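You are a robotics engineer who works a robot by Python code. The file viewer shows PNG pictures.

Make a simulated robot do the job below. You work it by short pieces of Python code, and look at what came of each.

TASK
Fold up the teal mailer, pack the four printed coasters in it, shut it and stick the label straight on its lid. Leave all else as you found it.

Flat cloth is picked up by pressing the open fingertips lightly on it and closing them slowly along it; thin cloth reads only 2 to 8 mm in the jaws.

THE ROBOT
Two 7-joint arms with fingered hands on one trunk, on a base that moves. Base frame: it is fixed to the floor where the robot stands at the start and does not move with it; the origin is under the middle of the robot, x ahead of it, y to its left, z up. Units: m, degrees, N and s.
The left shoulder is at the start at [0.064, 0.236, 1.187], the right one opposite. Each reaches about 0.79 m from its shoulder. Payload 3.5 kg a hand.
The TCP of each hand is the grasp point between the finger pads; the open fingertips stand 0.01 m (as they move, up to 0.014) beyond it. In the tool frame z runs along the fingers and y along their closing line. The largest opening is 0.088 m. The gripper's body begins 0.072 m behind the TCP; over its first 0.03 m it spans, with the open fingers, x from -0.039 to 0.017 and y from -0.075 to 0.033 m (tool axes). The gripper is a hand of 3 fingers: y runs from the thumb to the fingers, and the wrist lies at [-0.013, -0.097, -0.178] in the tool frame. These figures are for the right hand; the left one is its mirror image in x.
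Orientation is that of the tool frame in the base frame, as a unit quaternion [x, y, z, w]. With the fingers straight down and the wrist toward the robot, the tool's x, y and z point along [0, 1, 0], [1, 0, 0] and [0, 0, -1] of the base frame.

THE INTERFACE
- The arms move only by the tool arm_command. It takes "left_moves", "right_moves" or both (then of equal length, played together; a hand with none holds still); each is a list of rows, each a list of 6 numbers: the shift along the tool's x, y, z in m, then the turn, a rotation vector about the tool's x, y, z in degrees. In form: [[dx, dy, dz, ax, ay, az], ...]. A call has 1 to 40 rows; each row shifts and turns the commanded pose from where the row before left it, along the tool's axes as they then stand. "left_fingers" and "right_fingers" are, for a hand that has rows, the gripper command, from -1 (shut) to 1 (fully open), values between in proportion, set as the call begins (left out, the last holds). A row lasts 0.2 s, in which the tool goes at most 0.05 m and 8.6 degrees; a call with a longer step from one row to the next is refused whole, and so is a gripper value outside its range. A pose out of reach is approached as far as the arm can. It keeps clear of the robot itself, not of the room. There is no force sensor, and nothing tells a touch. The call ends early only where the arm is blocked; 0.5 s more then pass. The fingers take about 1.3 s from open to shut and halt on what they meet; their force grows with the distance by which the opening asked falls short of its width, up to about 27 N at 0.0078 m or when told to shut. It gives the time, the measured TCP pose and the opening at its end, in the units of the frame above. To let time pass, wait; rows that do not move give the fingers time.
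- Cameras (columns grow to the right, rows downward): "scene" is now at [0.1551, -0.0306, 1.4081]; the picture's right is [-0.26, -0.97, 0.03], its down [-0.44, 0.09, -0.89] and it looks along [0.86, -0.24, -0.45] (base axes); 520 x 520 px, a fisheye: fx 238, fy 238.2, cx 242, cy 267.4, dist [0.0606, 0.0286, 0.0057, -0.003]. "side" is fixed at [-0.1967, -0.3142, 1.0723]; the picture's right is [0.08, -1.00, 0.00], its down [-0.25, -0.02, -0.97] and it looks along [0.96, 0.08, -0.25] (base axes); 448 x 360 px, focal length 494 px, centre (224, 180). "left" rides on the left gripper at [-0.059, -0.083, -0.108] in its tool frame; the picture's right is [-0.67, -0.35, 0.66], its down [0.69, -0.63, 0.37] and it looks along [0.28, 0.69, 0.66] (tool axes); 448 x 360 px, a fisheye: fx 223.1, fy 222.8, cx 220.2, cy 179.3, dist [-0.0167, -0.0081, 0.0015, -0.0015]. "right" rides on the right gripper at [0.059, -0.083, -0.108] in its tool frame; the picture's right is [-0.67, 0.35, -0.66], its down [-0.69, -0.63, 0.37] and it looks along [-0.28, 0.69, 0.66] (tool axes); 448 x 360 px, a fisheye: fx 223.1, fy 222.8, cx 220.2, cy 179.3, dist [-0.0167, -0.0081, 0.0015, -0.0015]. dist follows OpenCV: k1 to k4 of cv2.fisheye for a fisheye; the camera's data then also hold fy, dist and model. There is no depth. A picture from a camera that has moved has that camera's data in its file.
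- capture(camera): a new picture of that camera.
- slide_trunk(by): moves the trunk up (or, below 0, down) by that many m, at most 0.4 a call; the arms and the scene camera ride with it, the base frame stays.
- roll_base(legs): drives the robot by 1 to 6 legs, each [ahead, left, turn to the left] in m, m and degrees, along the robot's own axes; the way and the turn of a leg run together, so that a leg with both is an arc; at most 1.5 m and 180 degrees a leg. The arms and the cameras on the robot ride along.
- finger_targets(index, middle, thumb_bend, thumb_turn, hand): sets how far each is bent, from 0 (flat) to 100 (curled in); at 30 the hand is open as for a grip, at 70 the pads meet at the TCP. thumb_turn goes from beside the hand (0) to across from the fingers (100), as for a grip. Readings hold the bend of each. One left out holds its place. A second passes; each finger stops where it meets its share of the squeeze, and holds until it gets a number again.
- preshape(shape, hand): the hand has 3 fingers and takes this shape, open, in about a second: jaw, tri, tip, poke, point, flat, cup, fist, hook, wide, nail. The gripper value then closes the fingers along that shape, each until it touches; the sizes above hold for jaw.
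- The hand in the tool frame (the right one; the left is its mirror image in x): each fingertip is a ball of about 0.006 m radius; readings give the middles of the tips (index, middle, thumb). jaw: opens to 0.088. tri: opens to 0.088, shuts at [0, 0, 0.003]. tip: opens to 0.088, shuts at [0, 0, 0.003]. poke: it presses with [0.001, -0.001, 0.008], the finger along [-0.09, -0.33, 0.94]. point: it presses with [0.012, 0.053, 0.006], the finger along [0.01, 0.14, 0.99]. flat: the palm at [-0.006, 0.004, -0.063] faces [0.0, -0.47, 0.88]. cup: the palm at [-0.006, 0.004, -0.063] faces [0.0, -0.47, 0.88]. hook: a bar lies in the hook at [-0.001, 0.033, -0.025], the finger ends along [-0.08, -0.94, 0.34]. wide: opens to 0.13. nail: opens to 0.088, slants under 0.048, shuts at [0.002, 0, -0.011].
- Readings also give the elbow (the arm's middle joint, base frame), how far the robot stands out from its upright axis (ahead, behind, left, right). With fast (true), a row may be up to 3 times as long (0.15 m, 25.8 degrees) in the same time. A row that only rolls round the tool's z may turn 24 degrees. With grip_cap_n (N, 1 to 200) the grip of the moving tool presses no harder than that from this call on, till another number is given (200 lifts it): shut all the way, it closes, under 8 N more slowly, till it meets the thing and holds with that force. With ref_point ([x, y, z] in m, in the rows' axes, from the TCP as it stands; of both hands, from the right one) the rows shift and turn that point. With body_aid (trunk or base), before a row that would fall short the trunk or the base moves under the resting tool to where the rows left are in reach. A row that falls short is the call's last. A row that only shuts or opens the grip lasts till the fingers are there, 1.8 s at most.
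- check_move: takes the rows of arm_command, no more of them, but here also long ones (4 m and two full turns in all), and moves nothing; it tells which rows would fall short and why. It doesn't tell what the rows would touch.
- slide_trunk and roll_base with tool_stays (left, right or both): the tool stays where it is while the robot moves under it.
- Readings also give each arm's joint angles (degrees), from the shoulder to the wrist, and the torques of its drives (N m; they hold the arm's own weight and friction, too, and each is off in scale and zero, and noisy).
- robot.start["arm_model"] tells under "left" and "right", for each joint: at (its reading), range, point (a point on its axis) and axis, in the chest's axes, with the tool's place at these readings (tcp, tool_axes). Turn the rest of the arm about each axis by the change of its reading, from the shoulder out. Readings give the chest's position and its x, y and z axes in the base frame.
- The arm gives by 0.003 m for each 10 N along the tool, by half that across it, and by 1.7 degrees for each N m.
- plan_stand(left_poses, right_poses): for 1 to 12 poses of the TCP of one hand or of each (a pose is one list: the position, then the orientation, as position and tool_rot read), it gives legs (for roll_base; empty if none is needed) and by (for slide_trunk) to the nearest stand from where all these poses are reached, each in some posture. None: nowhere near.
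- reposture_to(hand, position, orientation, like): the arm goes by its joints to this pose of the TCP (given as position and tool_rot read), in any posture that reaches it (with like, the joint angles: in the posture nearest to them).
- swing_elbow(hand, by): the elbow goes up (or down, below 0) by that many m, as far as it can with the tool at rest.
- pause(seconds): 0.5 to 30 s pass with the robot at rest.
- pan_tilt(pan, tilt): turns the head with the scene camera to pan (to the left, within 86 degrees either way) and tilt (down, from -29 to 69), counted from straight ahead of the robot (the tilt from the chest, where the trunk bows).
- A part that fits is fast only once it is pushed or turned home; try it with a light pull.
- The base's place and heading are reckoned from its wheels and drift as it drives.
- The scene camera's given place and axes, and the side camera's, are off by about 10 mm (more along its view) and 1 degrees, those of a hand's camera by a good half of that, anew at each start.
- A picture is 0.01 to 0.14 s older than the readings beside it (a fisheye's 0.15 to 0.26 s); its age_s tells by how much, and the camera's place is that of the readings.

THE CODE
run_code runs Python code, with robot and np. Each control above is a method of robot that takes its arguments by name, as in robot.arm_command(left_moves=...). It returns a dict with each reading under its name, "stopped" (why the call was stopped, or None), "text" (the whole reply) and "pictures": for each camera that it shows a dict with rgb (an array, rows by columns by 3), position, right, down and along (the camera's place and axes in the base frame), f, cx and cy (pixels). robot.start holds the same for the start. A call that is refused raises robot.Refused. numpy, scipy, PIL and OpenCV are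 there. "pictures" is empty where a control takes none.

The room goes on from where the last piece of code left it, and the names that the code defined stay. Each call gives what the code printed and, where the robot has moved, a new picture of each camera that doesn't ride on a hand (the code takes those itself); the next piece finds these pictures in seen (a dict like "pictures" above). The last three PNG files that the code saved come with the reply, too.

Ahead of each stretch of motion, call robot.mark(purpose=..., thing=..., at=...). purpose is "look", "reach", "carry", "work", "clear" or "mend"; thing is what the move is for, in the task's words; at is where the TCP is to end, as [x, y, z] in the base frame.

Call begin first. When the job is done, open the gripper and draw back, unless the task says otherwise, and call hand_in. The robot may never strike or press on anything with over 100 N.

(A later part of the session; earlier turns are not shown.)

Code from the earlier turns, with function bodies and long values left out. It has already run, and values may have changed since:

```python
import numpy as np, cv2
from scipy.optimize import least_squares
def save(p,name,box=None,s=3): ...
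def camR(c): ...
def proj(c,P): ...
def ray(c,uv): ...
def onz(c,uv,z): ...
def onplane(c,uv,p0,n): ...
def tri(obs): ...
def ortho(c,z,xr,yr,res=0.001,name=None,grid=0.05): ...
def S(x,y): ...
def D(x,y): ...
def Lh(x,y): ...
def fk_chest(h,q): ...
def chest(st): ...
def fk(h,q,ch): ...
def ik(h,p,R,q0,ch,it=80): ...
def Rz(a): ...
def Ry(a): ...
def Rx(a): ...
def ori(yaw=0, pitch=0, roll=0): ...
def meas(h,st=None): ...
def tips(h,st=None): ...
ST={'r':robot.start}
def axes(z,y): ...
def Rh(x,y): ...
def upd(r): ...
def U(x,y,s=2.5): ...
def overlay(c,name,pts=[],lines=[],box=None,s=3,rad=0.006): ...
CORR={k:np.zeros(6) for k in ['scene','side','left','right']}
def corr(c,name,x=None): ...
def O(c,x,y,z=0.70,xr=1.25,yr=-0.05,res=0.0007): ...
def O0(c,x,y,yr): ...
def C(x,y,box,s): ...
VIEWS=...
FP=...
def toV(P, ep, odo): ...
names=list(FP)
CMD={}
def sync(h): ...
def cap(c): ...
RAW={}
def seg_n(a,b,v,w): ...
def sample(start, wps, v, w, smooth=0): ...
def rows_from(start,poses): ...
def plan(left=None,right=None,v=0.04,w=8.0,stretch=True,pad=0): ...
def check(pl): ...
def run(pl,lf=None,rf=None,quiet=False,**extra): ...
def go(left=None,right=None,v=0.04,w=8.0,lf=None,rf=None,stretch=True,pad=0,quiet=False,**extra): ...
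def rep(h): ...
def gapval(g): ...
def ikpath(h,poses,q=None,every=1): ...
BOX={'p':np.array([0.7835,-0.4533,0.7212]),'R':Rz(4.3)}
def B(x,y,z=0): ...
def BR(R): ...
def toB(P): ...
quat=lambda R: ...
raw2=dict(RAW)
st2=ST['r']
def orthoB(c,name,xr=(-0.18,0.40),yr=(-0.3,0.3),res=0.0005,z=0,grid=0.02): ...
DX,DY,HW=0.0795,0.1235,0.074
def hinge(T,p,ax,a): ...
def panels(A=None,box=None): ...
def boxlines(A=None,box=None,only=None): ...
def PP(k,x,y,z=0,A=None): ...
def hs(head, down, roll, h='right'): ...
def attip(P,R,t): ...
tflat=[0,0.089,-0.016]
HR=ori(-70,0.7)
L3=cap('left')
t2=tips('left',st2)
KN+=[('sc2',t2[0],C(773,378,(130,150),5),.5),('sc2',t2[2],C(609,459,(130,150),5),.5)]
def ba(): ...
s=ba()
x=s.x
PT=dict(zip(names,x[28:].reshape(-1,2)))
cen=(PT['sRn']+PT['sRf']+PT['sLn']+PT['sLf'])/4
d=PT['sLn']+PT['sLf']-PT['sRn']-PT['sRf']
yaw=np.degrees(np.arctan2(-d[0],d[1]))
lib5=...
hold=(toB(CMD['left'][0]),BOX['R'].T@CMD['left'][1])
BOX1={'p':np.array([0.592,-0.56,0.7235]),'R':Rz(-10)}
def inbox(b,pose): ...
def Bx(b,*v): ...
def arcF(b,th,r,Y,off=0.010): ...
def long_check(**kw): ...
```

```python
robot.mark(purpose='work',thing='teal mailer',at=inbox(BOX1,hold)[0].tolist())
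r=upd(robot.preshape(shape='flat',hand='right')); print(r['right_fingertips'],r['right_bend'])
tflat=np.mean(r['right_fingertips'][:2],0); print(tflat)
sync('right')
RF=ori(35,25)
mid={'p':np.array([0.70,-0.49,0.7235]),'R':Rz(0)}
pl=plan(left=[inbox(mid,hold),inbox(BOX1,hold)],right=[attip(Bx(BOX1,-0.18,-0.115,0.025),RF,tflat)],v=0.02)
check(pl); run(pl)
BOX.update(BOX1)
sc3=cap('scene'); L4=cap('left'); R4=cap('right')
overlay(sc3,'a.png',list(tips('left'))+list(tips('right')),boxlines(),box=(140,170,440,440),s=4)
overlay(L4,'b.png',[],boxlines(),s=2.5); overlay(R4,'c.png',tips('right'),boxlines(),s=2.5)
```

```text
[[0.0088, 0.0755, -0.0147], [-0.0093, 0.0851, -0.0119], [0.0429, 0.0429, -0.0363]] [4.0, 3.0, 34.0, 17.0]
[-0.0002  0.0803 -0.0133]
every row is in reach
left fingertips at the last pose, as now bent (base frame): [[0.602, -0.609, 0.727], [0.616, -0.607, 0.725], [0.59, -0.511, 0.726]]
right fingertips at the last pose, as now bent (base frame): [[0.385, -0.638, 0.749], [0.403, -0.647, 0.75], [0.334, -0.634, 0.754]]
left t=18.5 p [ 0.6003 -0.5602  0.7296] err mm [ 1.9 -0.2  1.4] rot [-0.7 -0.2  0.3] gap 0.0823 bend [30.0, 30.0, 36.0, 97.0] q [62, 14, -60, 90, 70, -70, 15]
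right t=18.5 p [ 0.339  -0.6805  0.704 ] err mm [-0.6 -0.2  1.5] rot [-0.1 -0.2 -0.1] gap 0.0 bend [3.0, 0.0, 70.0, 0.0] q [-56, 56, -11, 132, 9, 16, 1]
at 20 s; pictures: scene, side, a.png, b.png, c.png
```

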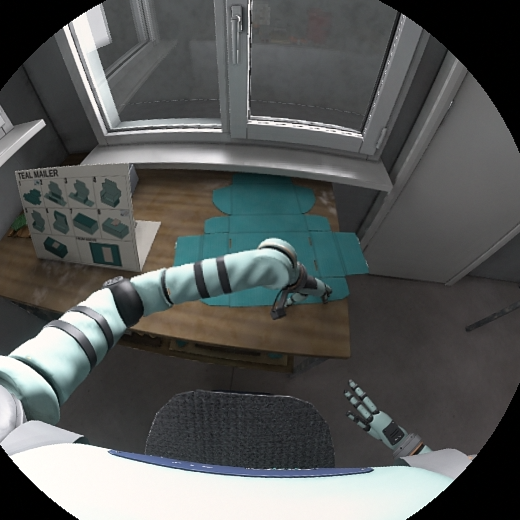

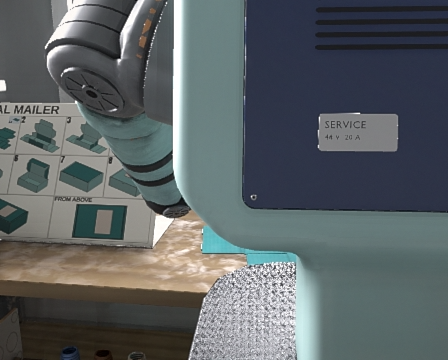

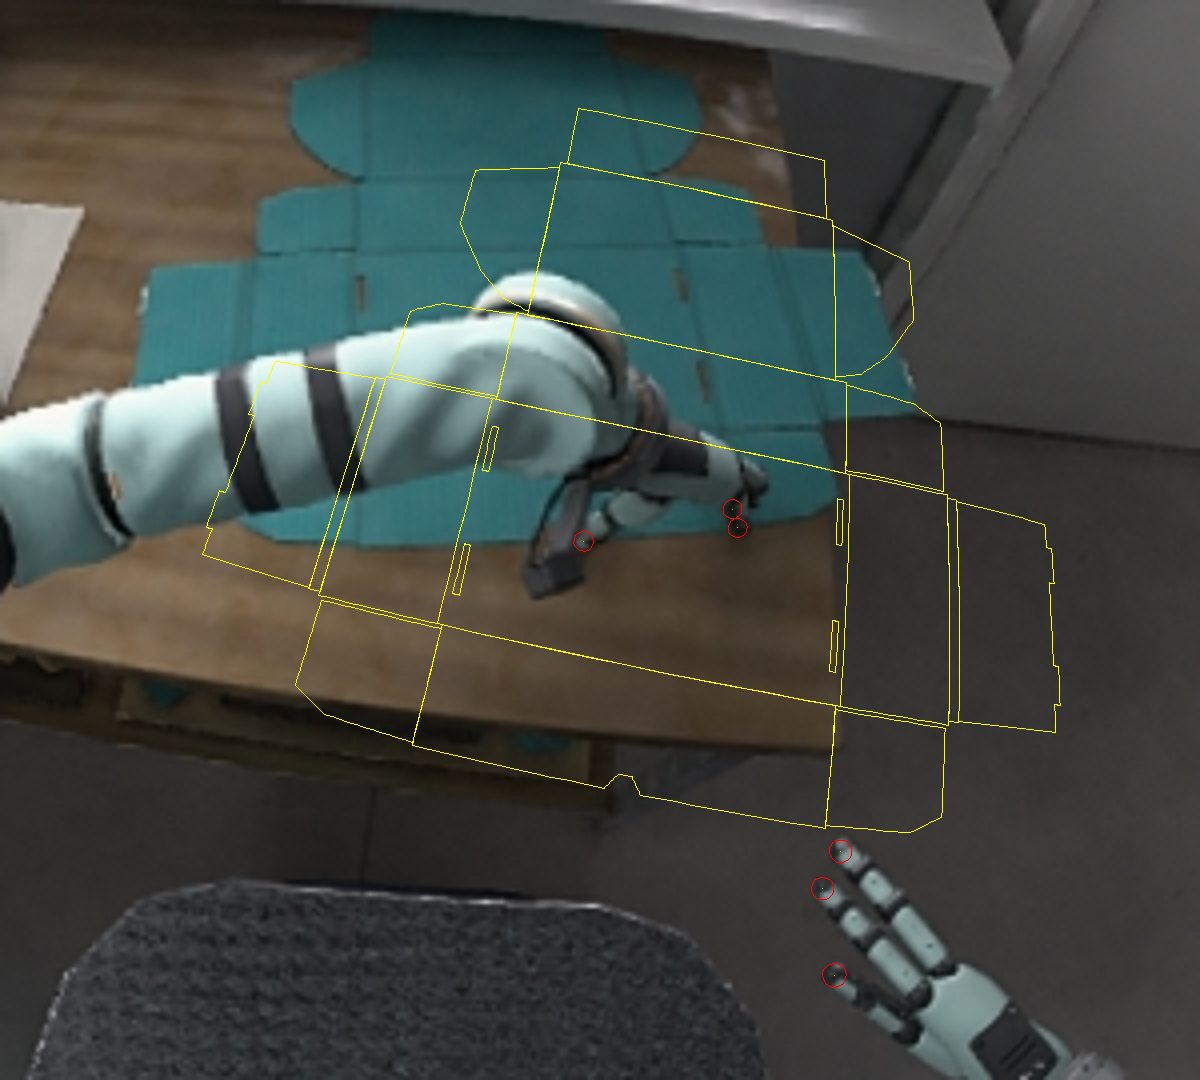

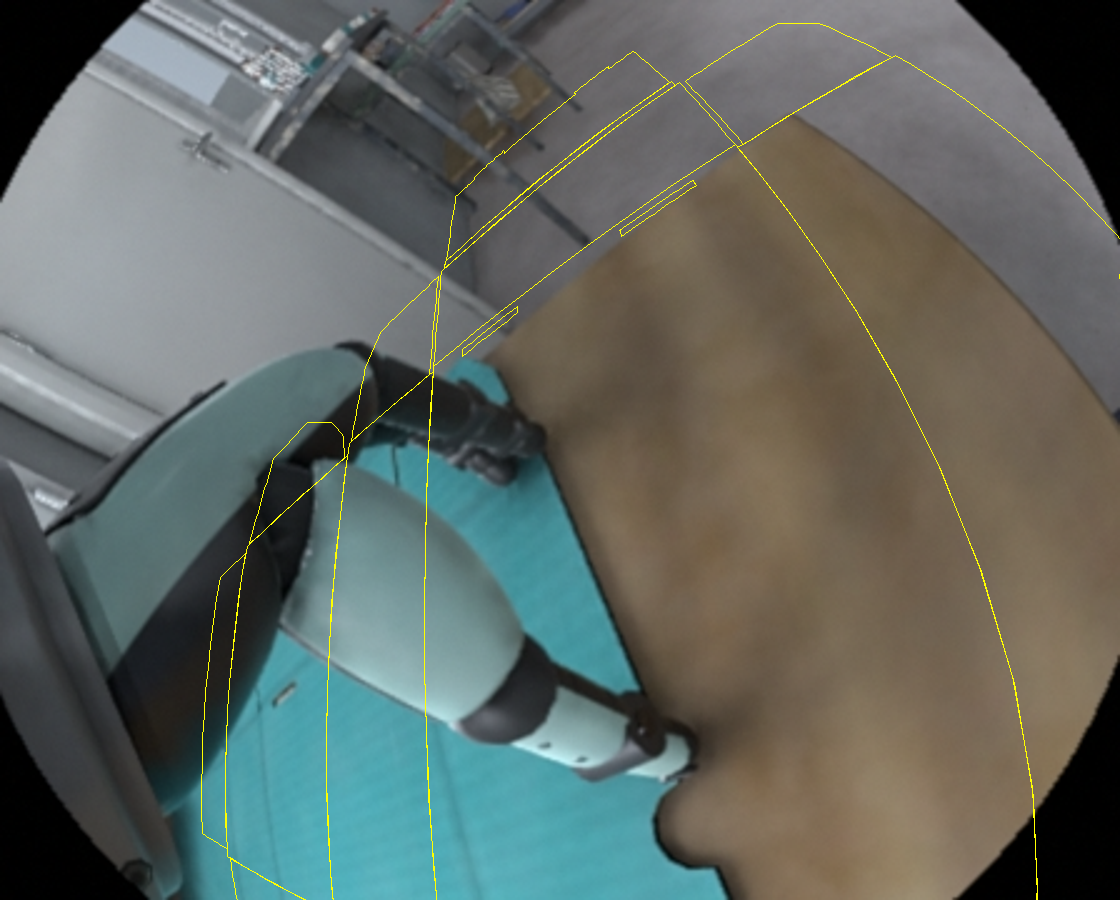

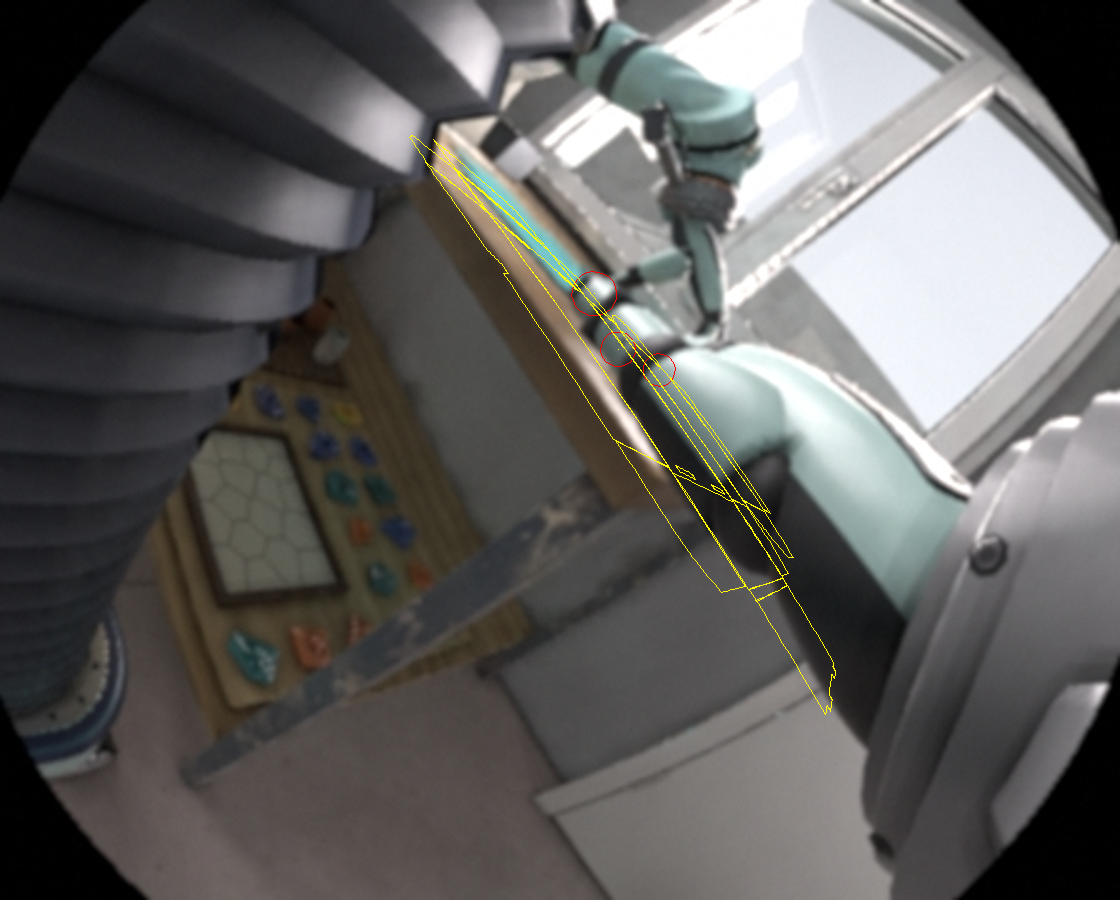

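```python
print(ST['r']['text']); print(tips('left'))
for n,uv in dict(sLf=(360,292),sRf=(681,285),sRn=(703,382),iRn=(916,412),iRf=(861,251),iLf=(152,267)).items(): print(n,onz(sc3,C(*uv,(140,170),4),0.7235))
overlay(L4,'a.png',tips('left'),box=(160,130,320,360),s=6)
save(R4,'b.png',(190,60,320,160),10)
```

```text
time: 18.5
left_position: [0.6003, -0.5602, 0.7296]
left_tool_rot: [0.996, 0.092, 0.002, 0.012]
left_finger_gap: 0.0823
left_shape: jaw
left_bend: [30.0, 30.0, 36.0, 97.0]
left_fingertips: [[-0.0051, 0.0492, 0.002], [0.0083, 0.0497, 0.0029], [0.0001, -0.0501, 0.0007]]
left_joint angles: [61.8, 13.7, -60.0, 89.6, 70.2, -69.9, 15.3]
left_joint torques: [9.05, -1.06, 1.1, 2.2, 0.53, -0.02, 0.02]
left_elbow: [0.5028, -0.1894, 0.8866]
right_position: [0.339, -0.6805, 0.704]
right_tool_rot: [0.451, 0.866, 0.192, 0.102]
right_finger_gap: 0.0
right_shape: flat
right_bend: [3.0, 0.0, 70.0, 0.0]
right_fingertips: [[0.009, 0.0773, -0.0159], [-0.0095, 0.0889, -0.0163], [0.0343, 0.0476, -0.0401]]
right_joint angles: [-56.2, 56.5, -11.4, 132.3, 9.4, 15.9, 0.7]
right_joint torques: [-5.34, 3.87, 1.26, 2.44, 0.06, 0.27, 0.03]
right_elbow: [0.043, -0.8848, 1.0339]
left joints allow a turn about the tool's z of: [90.0, -80.0]
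right joints allow a turn about the tool's z of: [60.0, -80.0]
trunk travel left (down, up): [-0.163, 0.292]
robot x, y, heading: [0.175, -0.421, 0.4]
stands out: [0.467, 0.248, 0.311, 0.539]
chest position: [0.2142, -0.4228, 1.0812]
chest axes: [[0.9745, 0.0052, -0.2242], [-0.0051, 1.0, 0.0008], [0.2242, 0.0004, 0.9745]]
head pan, tilt: [5.0, 45.0]
[[ 0.6043 -0.6095  0.7288]
 [ 0.6176 -0.6076  0.7279]
 [ 0.5912 -0.511   0.7277]]
sLf [ 0.774  -0.356   0.7235]
sRf [ 0.7983 -0.5894  0.7235]
sRn [ 0.7148 -0.5976  0.7235]
iRn [ 0.7009 -0.7562  0.7235]
iRf [ 0.8468 -0.7426  0.7235]
iLf [ 0.7886 -0.1984  0.7235]
at 20 s; pictures: a.png, b.png
```

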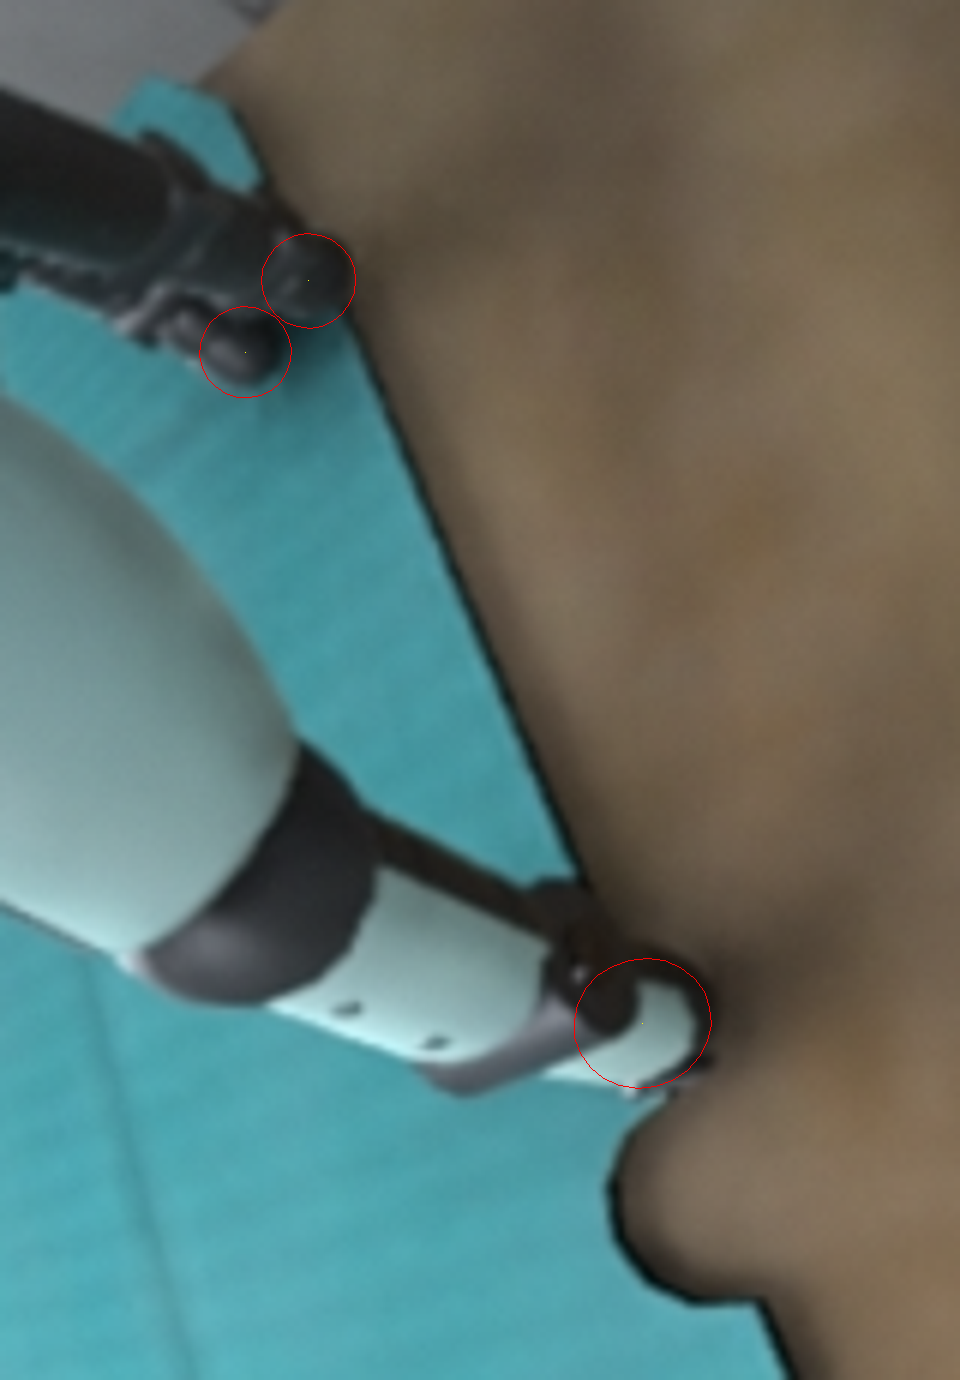

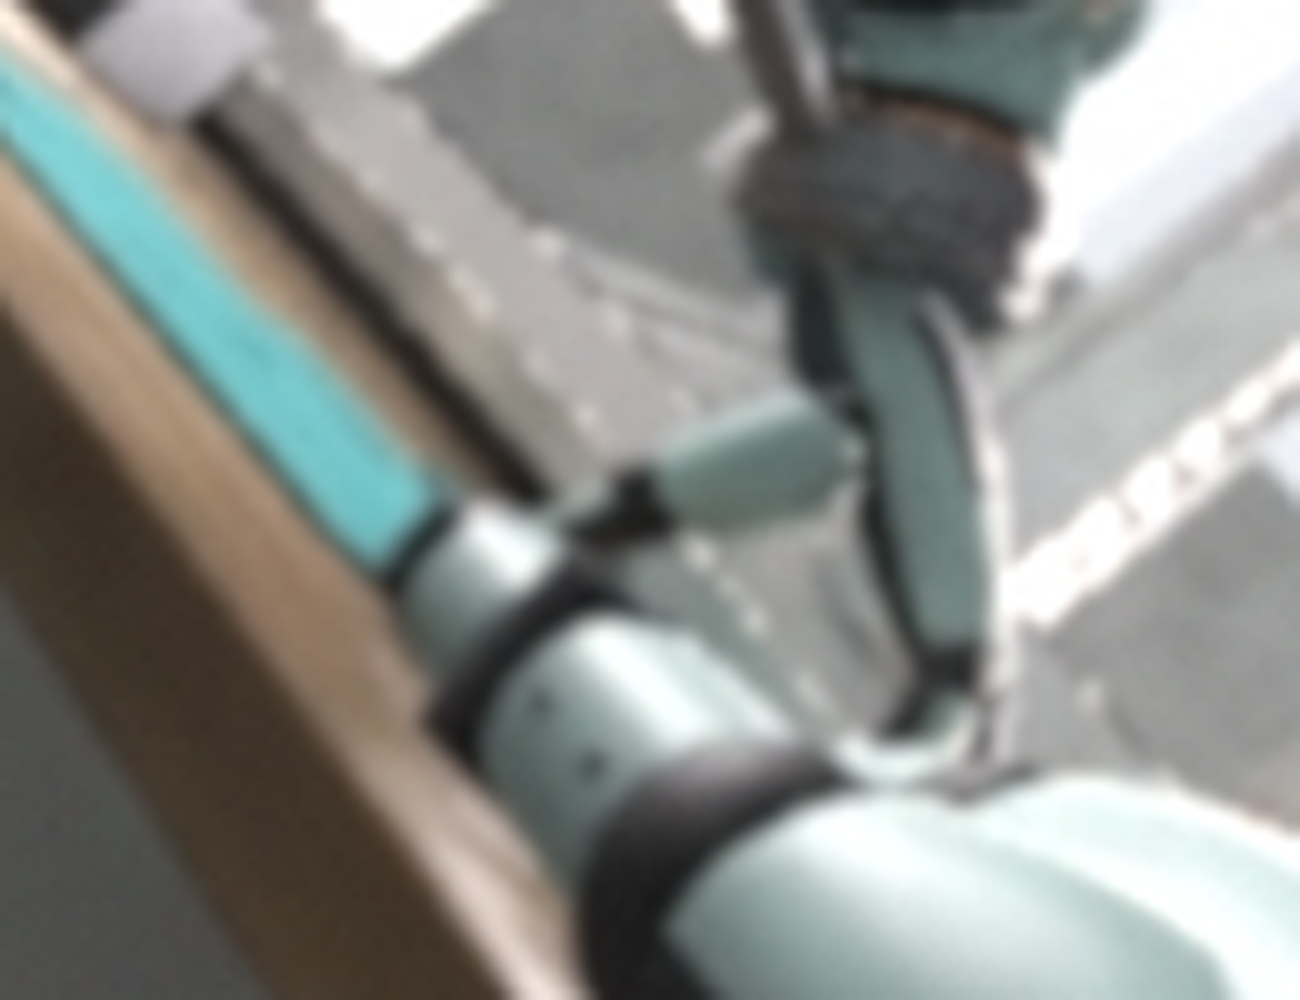

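```python
BOX['p']=np.array([0.7455,-0.477,0.722]); BOX['R']=Rz(5.8)
robot.mark(purpose='mend',thing='teal mailer',at=B(0.005,0,0).tolist())
HR=ori(-75,0)
go(left=[(CMD['left'][0]+[0.01,0.003,0.02],CMD['left'][1]),(B(0.005,0,0.022),BR(HR))],v=0.035)
r=upd(robot.preshape(shape='wide',hand='left')); print(r['left_fingertips'],r['left_bend']); print(toB(tips('left')))
L5=cap('left'); overlay(L5,'a.png',tips('left'),boxlines(),s=3)
```

```text
left t=22.0 p [ 0.7488 -0.4761  0.7432] err mm [-1.7  0.4 -0.8] rot [-0.4  0.2 -0.3] gap 0.0812 bend [30.0, 30.0, 36.0, 97.0] q [69, 19, -50, 68, 84, -67, -2]
[[-0.0052, 0.0702, -0.011], [0.0097, 0.0695, -0.01], [-0.0002, -0.0693, -0.0112]] [13.0, 16.0, 0.0, 100.0]
[[ 0.0167 -0.0698  0.0329]
 [ 0.0309 -0.0653  0.0319]
 [-0.0141  0.0663  0.0327]]
at 23 s; pictures: scene, side, a.png
```

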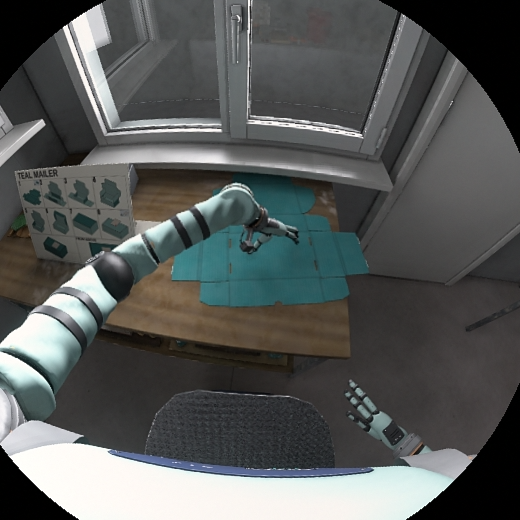

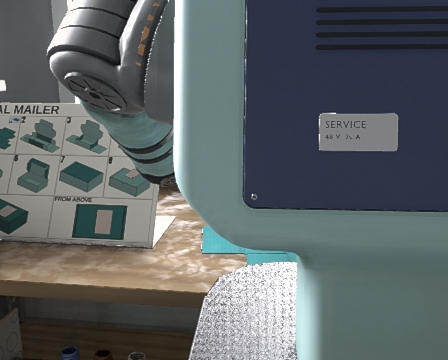

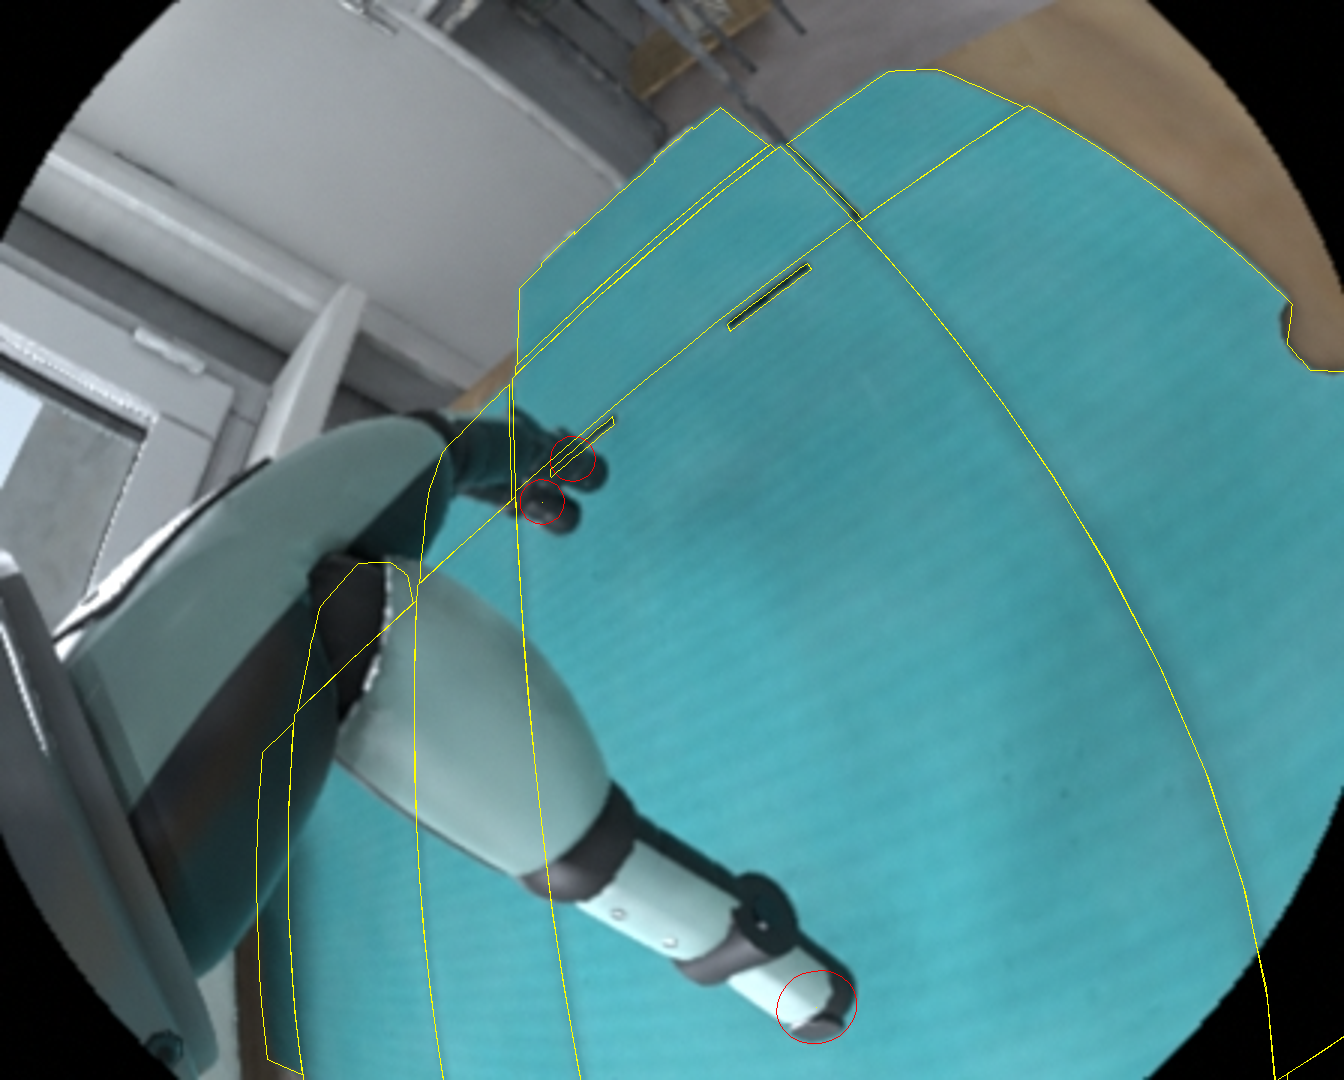

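```python
HR=ori(-75,0)
go(left=[(B(0.005,0,-0.001),BR(HR)),(B(0.005,0,-0.0075),BR(HR),0.004)],v=0.02); print(toB(tips('left'))[:,2],ST['r']['left_joint torques'])
hold=(toB(CMD['left'][0]),BOX['R'].T@CMD['left'][1])
BOX0=dict(BOX); BOX1={'p':np.array([0.592,-0.56,0.722]),'R':Rz(-10)}
def mixb(a,b,t): 
    ya=np.degrees(np.arctan2(a['R'][1,0],a['R'][0,0])); yb=np.degrees(np.arctan2(b['R'][1,0],b['R'][0,0]))
    return {'p':a['p']*(1-t)+b['p']*t,'R':Rz(ya*(1-t)+yb*t)}
robot.mark(purpose='work',thing='teal mailer',at=inbox(BOX1,hold)[0].tolist())
bm=mixb(BOX0,BOX1,0.22)
go(left=[inbox(bm,hold)],v=0.012); BOX.update(bm); print(toB(tips('left'))[:,2],ST['r']['left_joint torques'])
L5=cap('left'); overlay(L5,'a.png',tips('left'),boxlines(),s=3)
```

```text
left t=24.2 p [ 0.7501 -0.4754  0.7159] err mm [-0.4  1.1  1.4] rot [-0.4  0.1 -0.3] gap 0.1292 bend [13.0, 15.0, 0.0, 100.0] q [67, 17, -51, 64, 83, -64, -7]
[0.0057 0.0066 0.0067] [12.45, 1.79, 2.47, 2.6, 0.03, 0.28, -0.02]
left t=25.5 p [ 0.7181 -0.4943  0.7157] err mm [1.4 0.8 1.2] rot [-0.3 -0.3  0.4] gap 0.1291 bend [12.0, 14.0, 0.0, 100.0] q [65, 17, -53, 71, 80, -65, -3]
[0.0056 0.0047 0.0064] [10.88, 0.5, 1.73, 2.2, 0.34, -0.13, -0.08]
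at 25 s; pictures: scene, side, a.png
```

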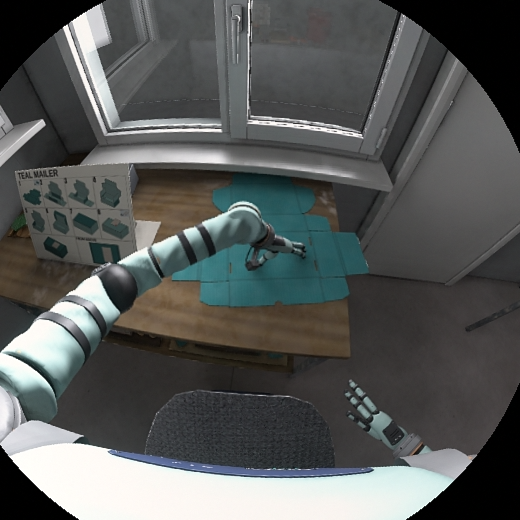

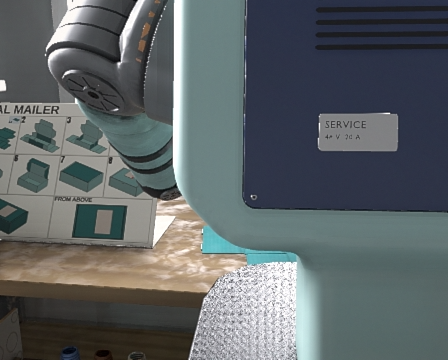

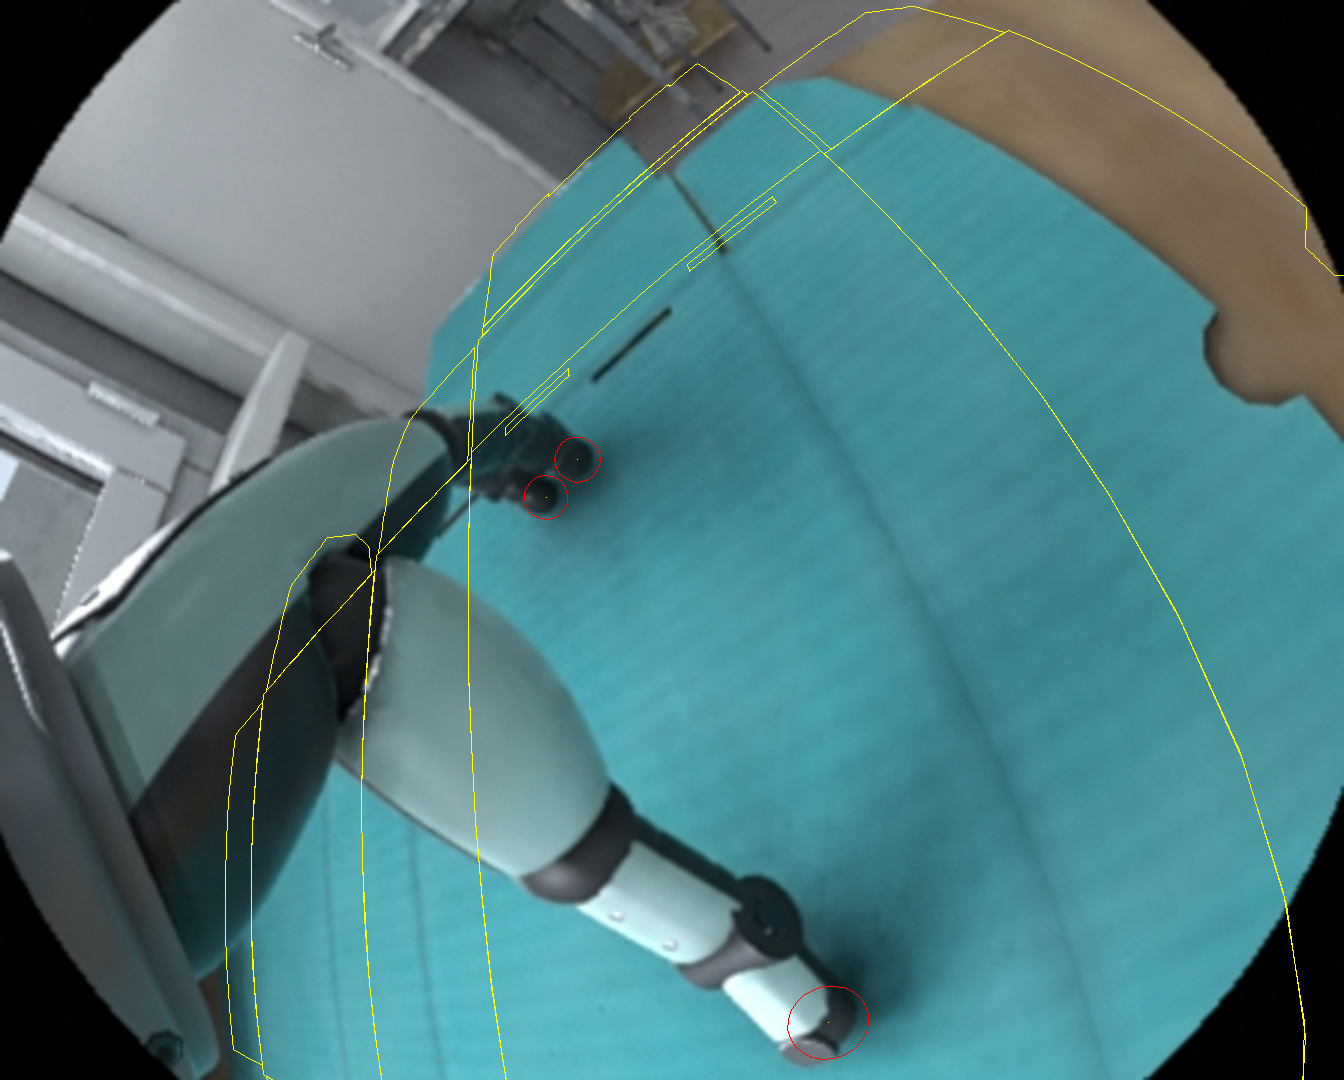

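```python
BOX.update(BOX0)
robot.mark(purpose='mend',thing='teal mailer',at=(CMD['left'][0]+[-0.02,-0.012,-0.004]).tolist())
go(left=[(CMD['left'][0]+[0,0,-0.004],CMD['left'][1])],pad=1); print(toB(tips('left')),ST['r']['left_joint torques'])
hold=(toB(CMD['left'][0]),BOX['R'].T@CMD['left'][1])
bm=mixb(BOX0,BOX1,0.12)
go(left=[inbox(bm,hold)],v=0.007); BOX.update(bm); print(toB(tips('left'))[:,2],ST['r']['left_joint torques'])
L5=cap('left'); overlay(L5,'a.png',tips('left'),boxlines(),s=3)
```

```text
left t=26.1 p [ 0.717  -0.4959  0.7156] err mm [ 0.3 -0.8  5.1] rot [-0.5 -0.3  0.6] gap 0.1292 bend [12.0, 14.0, 0.0, 100.0] q [65, 17, -53, 70, 80, -64, -3]
[[-0.0197 -0.0865  0.0057]
 [-0.006  -0.0842  0.0065]
 [-0.0455  0.0541  0.006 ]] [8.11, 0.72, -0.76, 1.64, 0.3, -0.78, -0.03]
left t=27.2 p [ 0.6993 -0.5044  0.7158] err mm [ 1.6 -0.3  5.3] rot [-0.8 -0.3  0.2] gap 0.1298 bend [14.0, 15.0, 0.0, 100.0] q [64, 17, -54, 74, 79, -65, -1]
[0.0068 0.0066 0.006 ] [6.73, 0.34, -1.05, 1.13, 0.45, -0.83, -0.02]
at 27 s; pictures: scene, side, a.png
```

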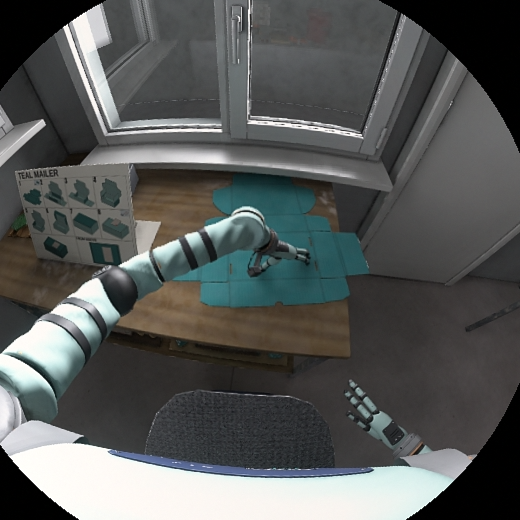

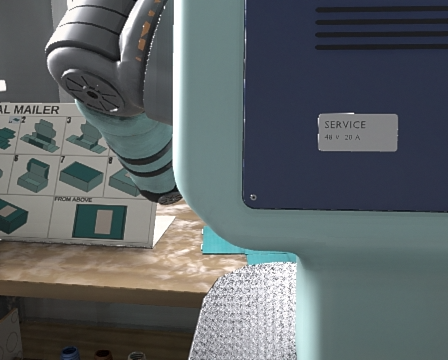

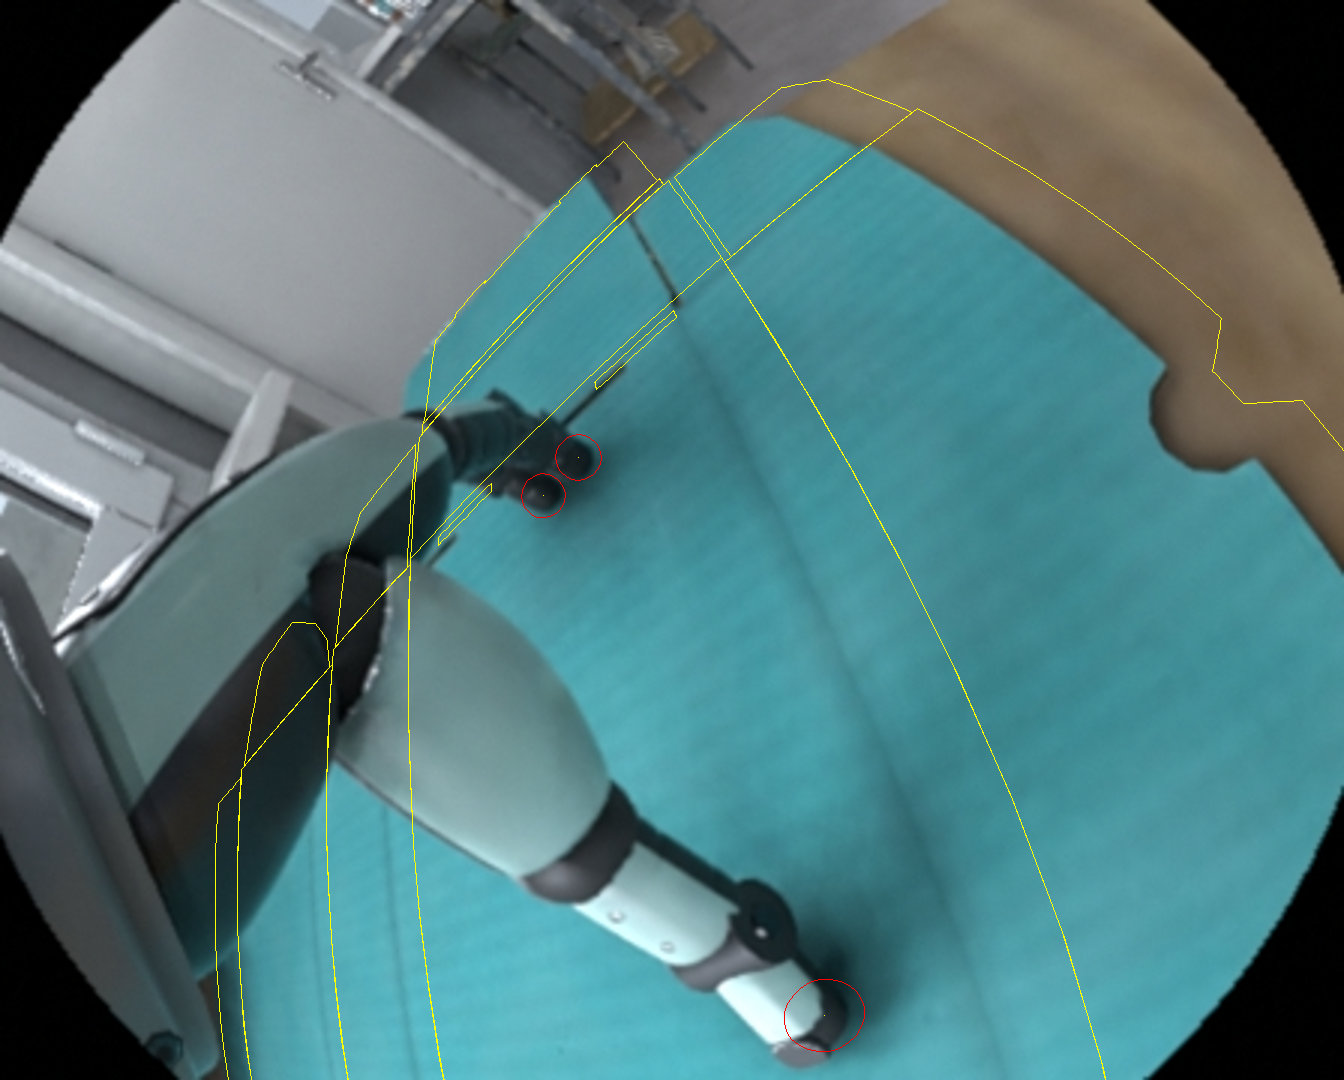

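```python
for n,uv in dict(sLf=None).items(): pass
a=onz(L5,U(677,304,3),0.722); b=onz(L5,U(1152,410,3),0.722); print(a,b)
BOX.update(BOX0); BOX['p']=BOX0['p']+[-0.002,0,0.0002]
overlay(L5,'a.png',[],boxlines(),s=2.5)
pin=(np.array([-0.05,-0.25,-0.0015]),hs(14,0,180))
P=inbox(BOX,pin); print(P[0]); 
BOX1={'p':np.array([0.592,-0.56,0.7222]),'R':Rz(-10)}
ws=[([0.45,-0.80,0.76],hs(25,35,80)),([0.58,-0.79,0.73],hs(20,5,165)),(P[0]-P[1][:,2]*0.06,P[1]),P,inbox(BOX1,pin)]
pl=plan(right=ws); ikpath('right',pl['right'],every=4); long_check(right=ws)
```

```text
[ 0.6746 -0.6113  0.722 ] [ 0.5979 -0.5014  0.722 ]
[ 0.719  -0.7308  0.7207]
[ 0.349 -0.691  0.707] [-56  55 -10 130  13  19   4] 0.0 0.0 elbow [ 0.04 -0.88  1.03]
[ 0.387 -0.731  0.727] [-56  46  -4 128  28  23  14] 0.0 0.0 elbow [ 0.02 -0.85  1.01]
[ 0.424 -0.772  0.747] [-53  28   6 131  50   8  23] 0.0 0.0 elbow [-0.01 -0.78  0.96]
[ 0.464 -0.799  0.757] [-38  -4  24 136  56 -34  49] 0.0 0.0 elbow [ 0.03 -0.64  0.86]
[ 0.509 -0.795  0.746] [-24  -7  30 134  54 -58  89] 0.0 0.0 elbow [ 0.09 -0.63  0.82]
[ 0.554 -0.792  0.736] [-13  -4  32 129  59 -74 124] 0.0 0.0 elbow [ 0.14 -0.65  0.79]
[ 0.64  -0.762  0.723] [  2  -2  31 116  65 -82 150] 0.0 0.0 elbow [ 0.22 -0.66  0.77]
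[ 0.65  -0.752  0.721] [  5  -7  32 116  60 -80 153] 0.0 0.0 elbow [ 0.23 -0.64  0.77]
[ 0.499 -0.798  0.721] [-21 -14  36 129  72 -72 145] 0.0 0.0 elbow [ 0.11 -0.6   0.81]
every row is in reach
right fingertips at the last pose, as now bent (base frame): [[0.484, -0.808, 0.645], [0.483, -0.789, 0.633], [0.462, -0.835, 0.674]]
at 27 s; pictures: scene, side, a.png
```

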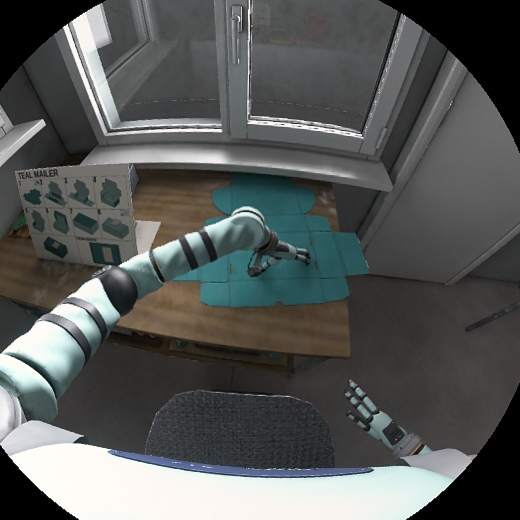

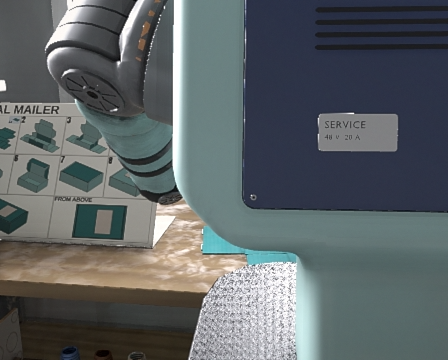

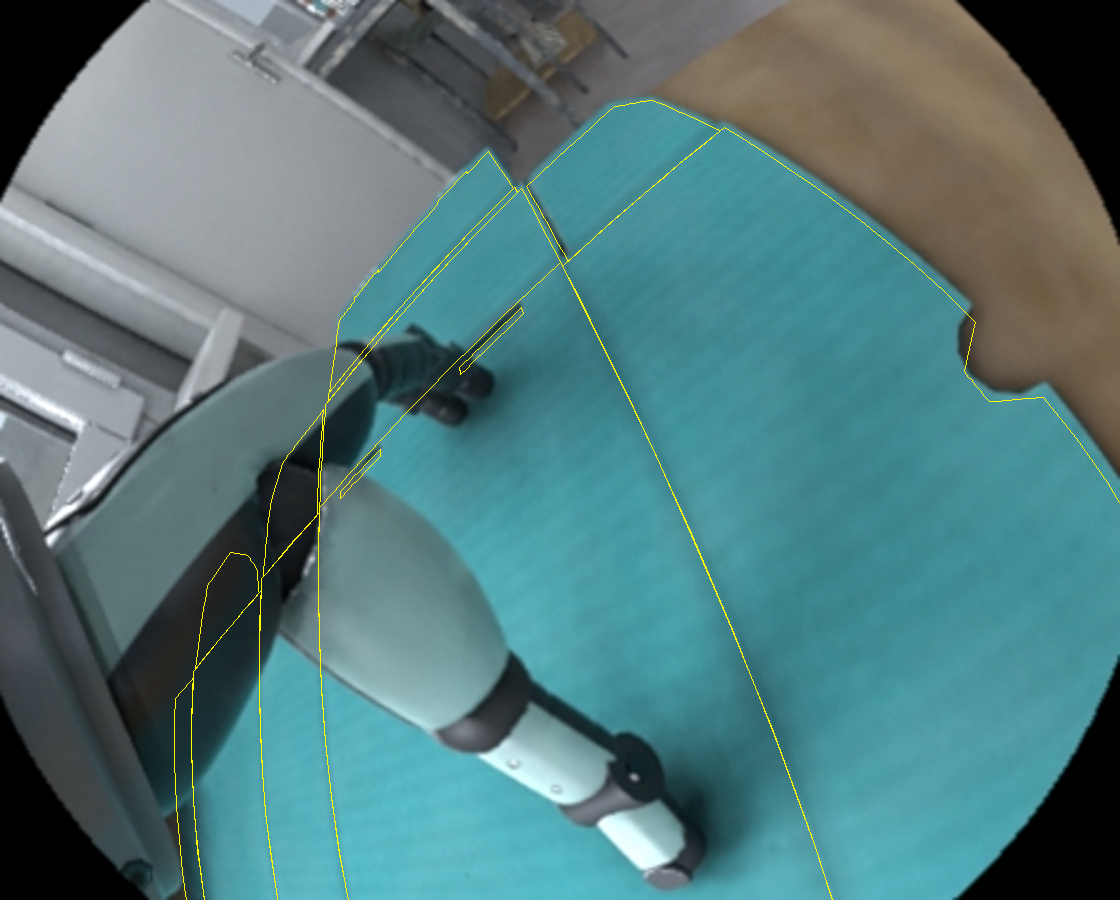

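```python
BOX['p']=BOX['p']+[0,-0.001,0]
pin=(np.array([-0.05,-0.25,-0.0015]),hs(18,0,180)); P=inbox(BOX,pin)
robot.mark(purpose='mend',thing='teal mailer',at=P[0].tolist())
r=upd(robot.preshape(shape='jaw',hand='right'))
ws=[([0.45,-0.80,0.76],hs(25,35,80)),([0.58,-0.79,0.73],hs(22,5,165)),(P[0]-P[1][:,2]*0.05,P[1])]
pl=plan(right=ws,left=[(CMD['left'][0]+[0,0,0.03],CMD['left'][1],0.015)],stretch=False,w=8.3)
run(pl,rf=gapval(0.035))
R5=cap('right'); overlay(R5,'a.png',tips('right'),boxlines(),s=2.5); print(toB(tips('right')))
```

```text
left t=34.2 p [ 0.6991 -0.5038  0.7407] err mm [1.4 0.3 0.2] rot [0.  0.  0.2] gap 0.1286 bend [12.0, 15.0, 0.0, 100.0] q [66, 18, -54, 77, 81, -69, 3]
right t=34.2 p [ 0.6741 -0.7537  0.722 ] err mm [ 0.8 -1.7  1.3] rot [-0.2 -0.3  0.2] gap 0.0354 bend [54.0, 54.0, 53.0, 100.0] q [2, 16, 18, 109, 70, -69, 158]
[[-0.0931 -0.2706 -0.0227]
 [-0.0969 -0.2574 -0.0226]
 [-0.095  -0.2657  0.0239]]
at 34 s; pictures: scene, side, a.png
```

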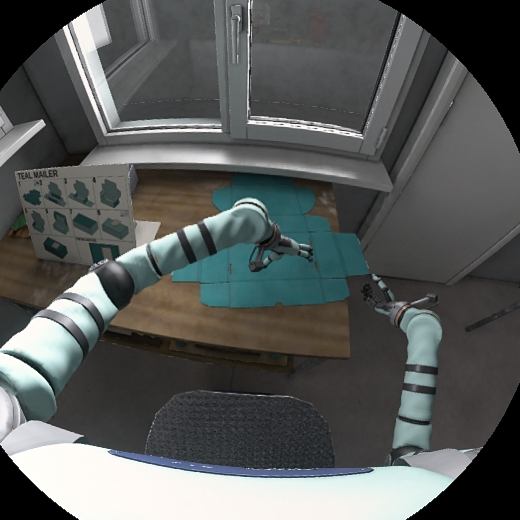

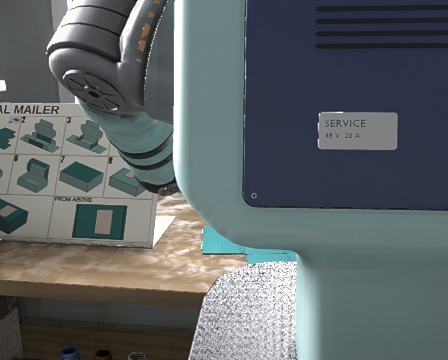

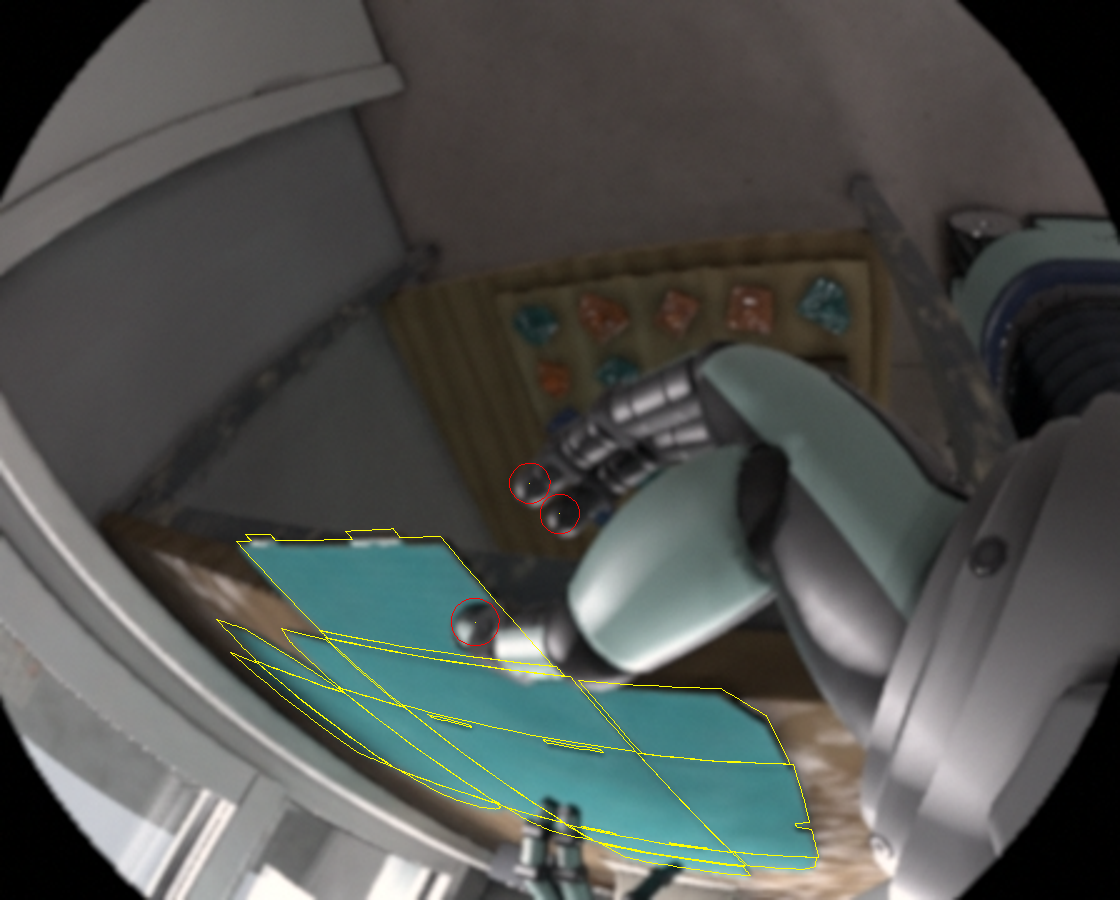

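```python
go(right=[(P[0]+[0,0.001,-0.001],P[1])],v=0.025)
go(right=[CMD['right']],rf=-1,pad=0)
print(ST['r']['right_finger_gap'],toB(tips('right')))
pinc=(toB(CMD['right'][0]),BOX['R'].T@CMD['right'][1])
BOX0=dict(BOX)
robot.mark(purpose='carry',thing='teal mailer',at=inbox(BOX1,pinc)[0].tolist())
hov=(np.array([0.005,0.01,0.02]),ori(-75))
pl=plan(right=[inbox(BOX1,pinc)],left=[inbox(BOX1,hov)],v=0.018)
run(pl); BOX.update(BOX1)
sc3=cap('scene'); L4=cap('left'); R4=cap('right')
overlay(sc3,'a.png',[],boxlines(),box=(140,170,440,440),s=4)
overlay(L4,'b.png',[],boxlines(),s=2.5); overlay(R4,'c.png',tips('right'),boxlines(),s=2.5)
```

```text
right t=35.2 p [ 0.7196 -0.7321  0.7218] err mm [ 0.6 -1.3  2.1] rot [-0.1 -0.3  0.3] gap 0.0354 bend [54.0, 54.0, 53.0, 100.0] q [10, 15, 16, 103, 64, -68, 161]
right t=37.1 p [ 0.7194 -0.7322  0.7217] err mm [ 0.4 -1.4  2. ] rot [-0.1 -0.2  0.1] gap 0.0 bend [70.0, 71.0, 68.0, 100.0] q [10, 15, 16, 104, 64, -69, 161]
0.0 [[-0.0463 -0.2527 -0.0007]
 [-0.0497 -0.2415 -0.0019]
 [-0.0483 -0.2484  0.0086]]
left t=40.6 p [ 0.5984 -0.5504  0.7416] err mm [-0.3  0.6 -0.6] rot [0.1 0.  0.3] gap 0.1286 bend [12.0, 15.0, 0.0, 100.0] q [64, 15, -60, 90, 77, -73, 11]
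right t=40.6 p [ 0.4996 -0.7985  0.721 ] err mm [-0.  -1.9  1.3] rot [0.2 0.  0.1] gap 0.0 bend [71.0, 71.0, 68.0, 100.0] q [-33, 13, 18, 128, 67, -46, 156]
at 41 s; pictures: scene, side, a.png, b.png, c.png
```

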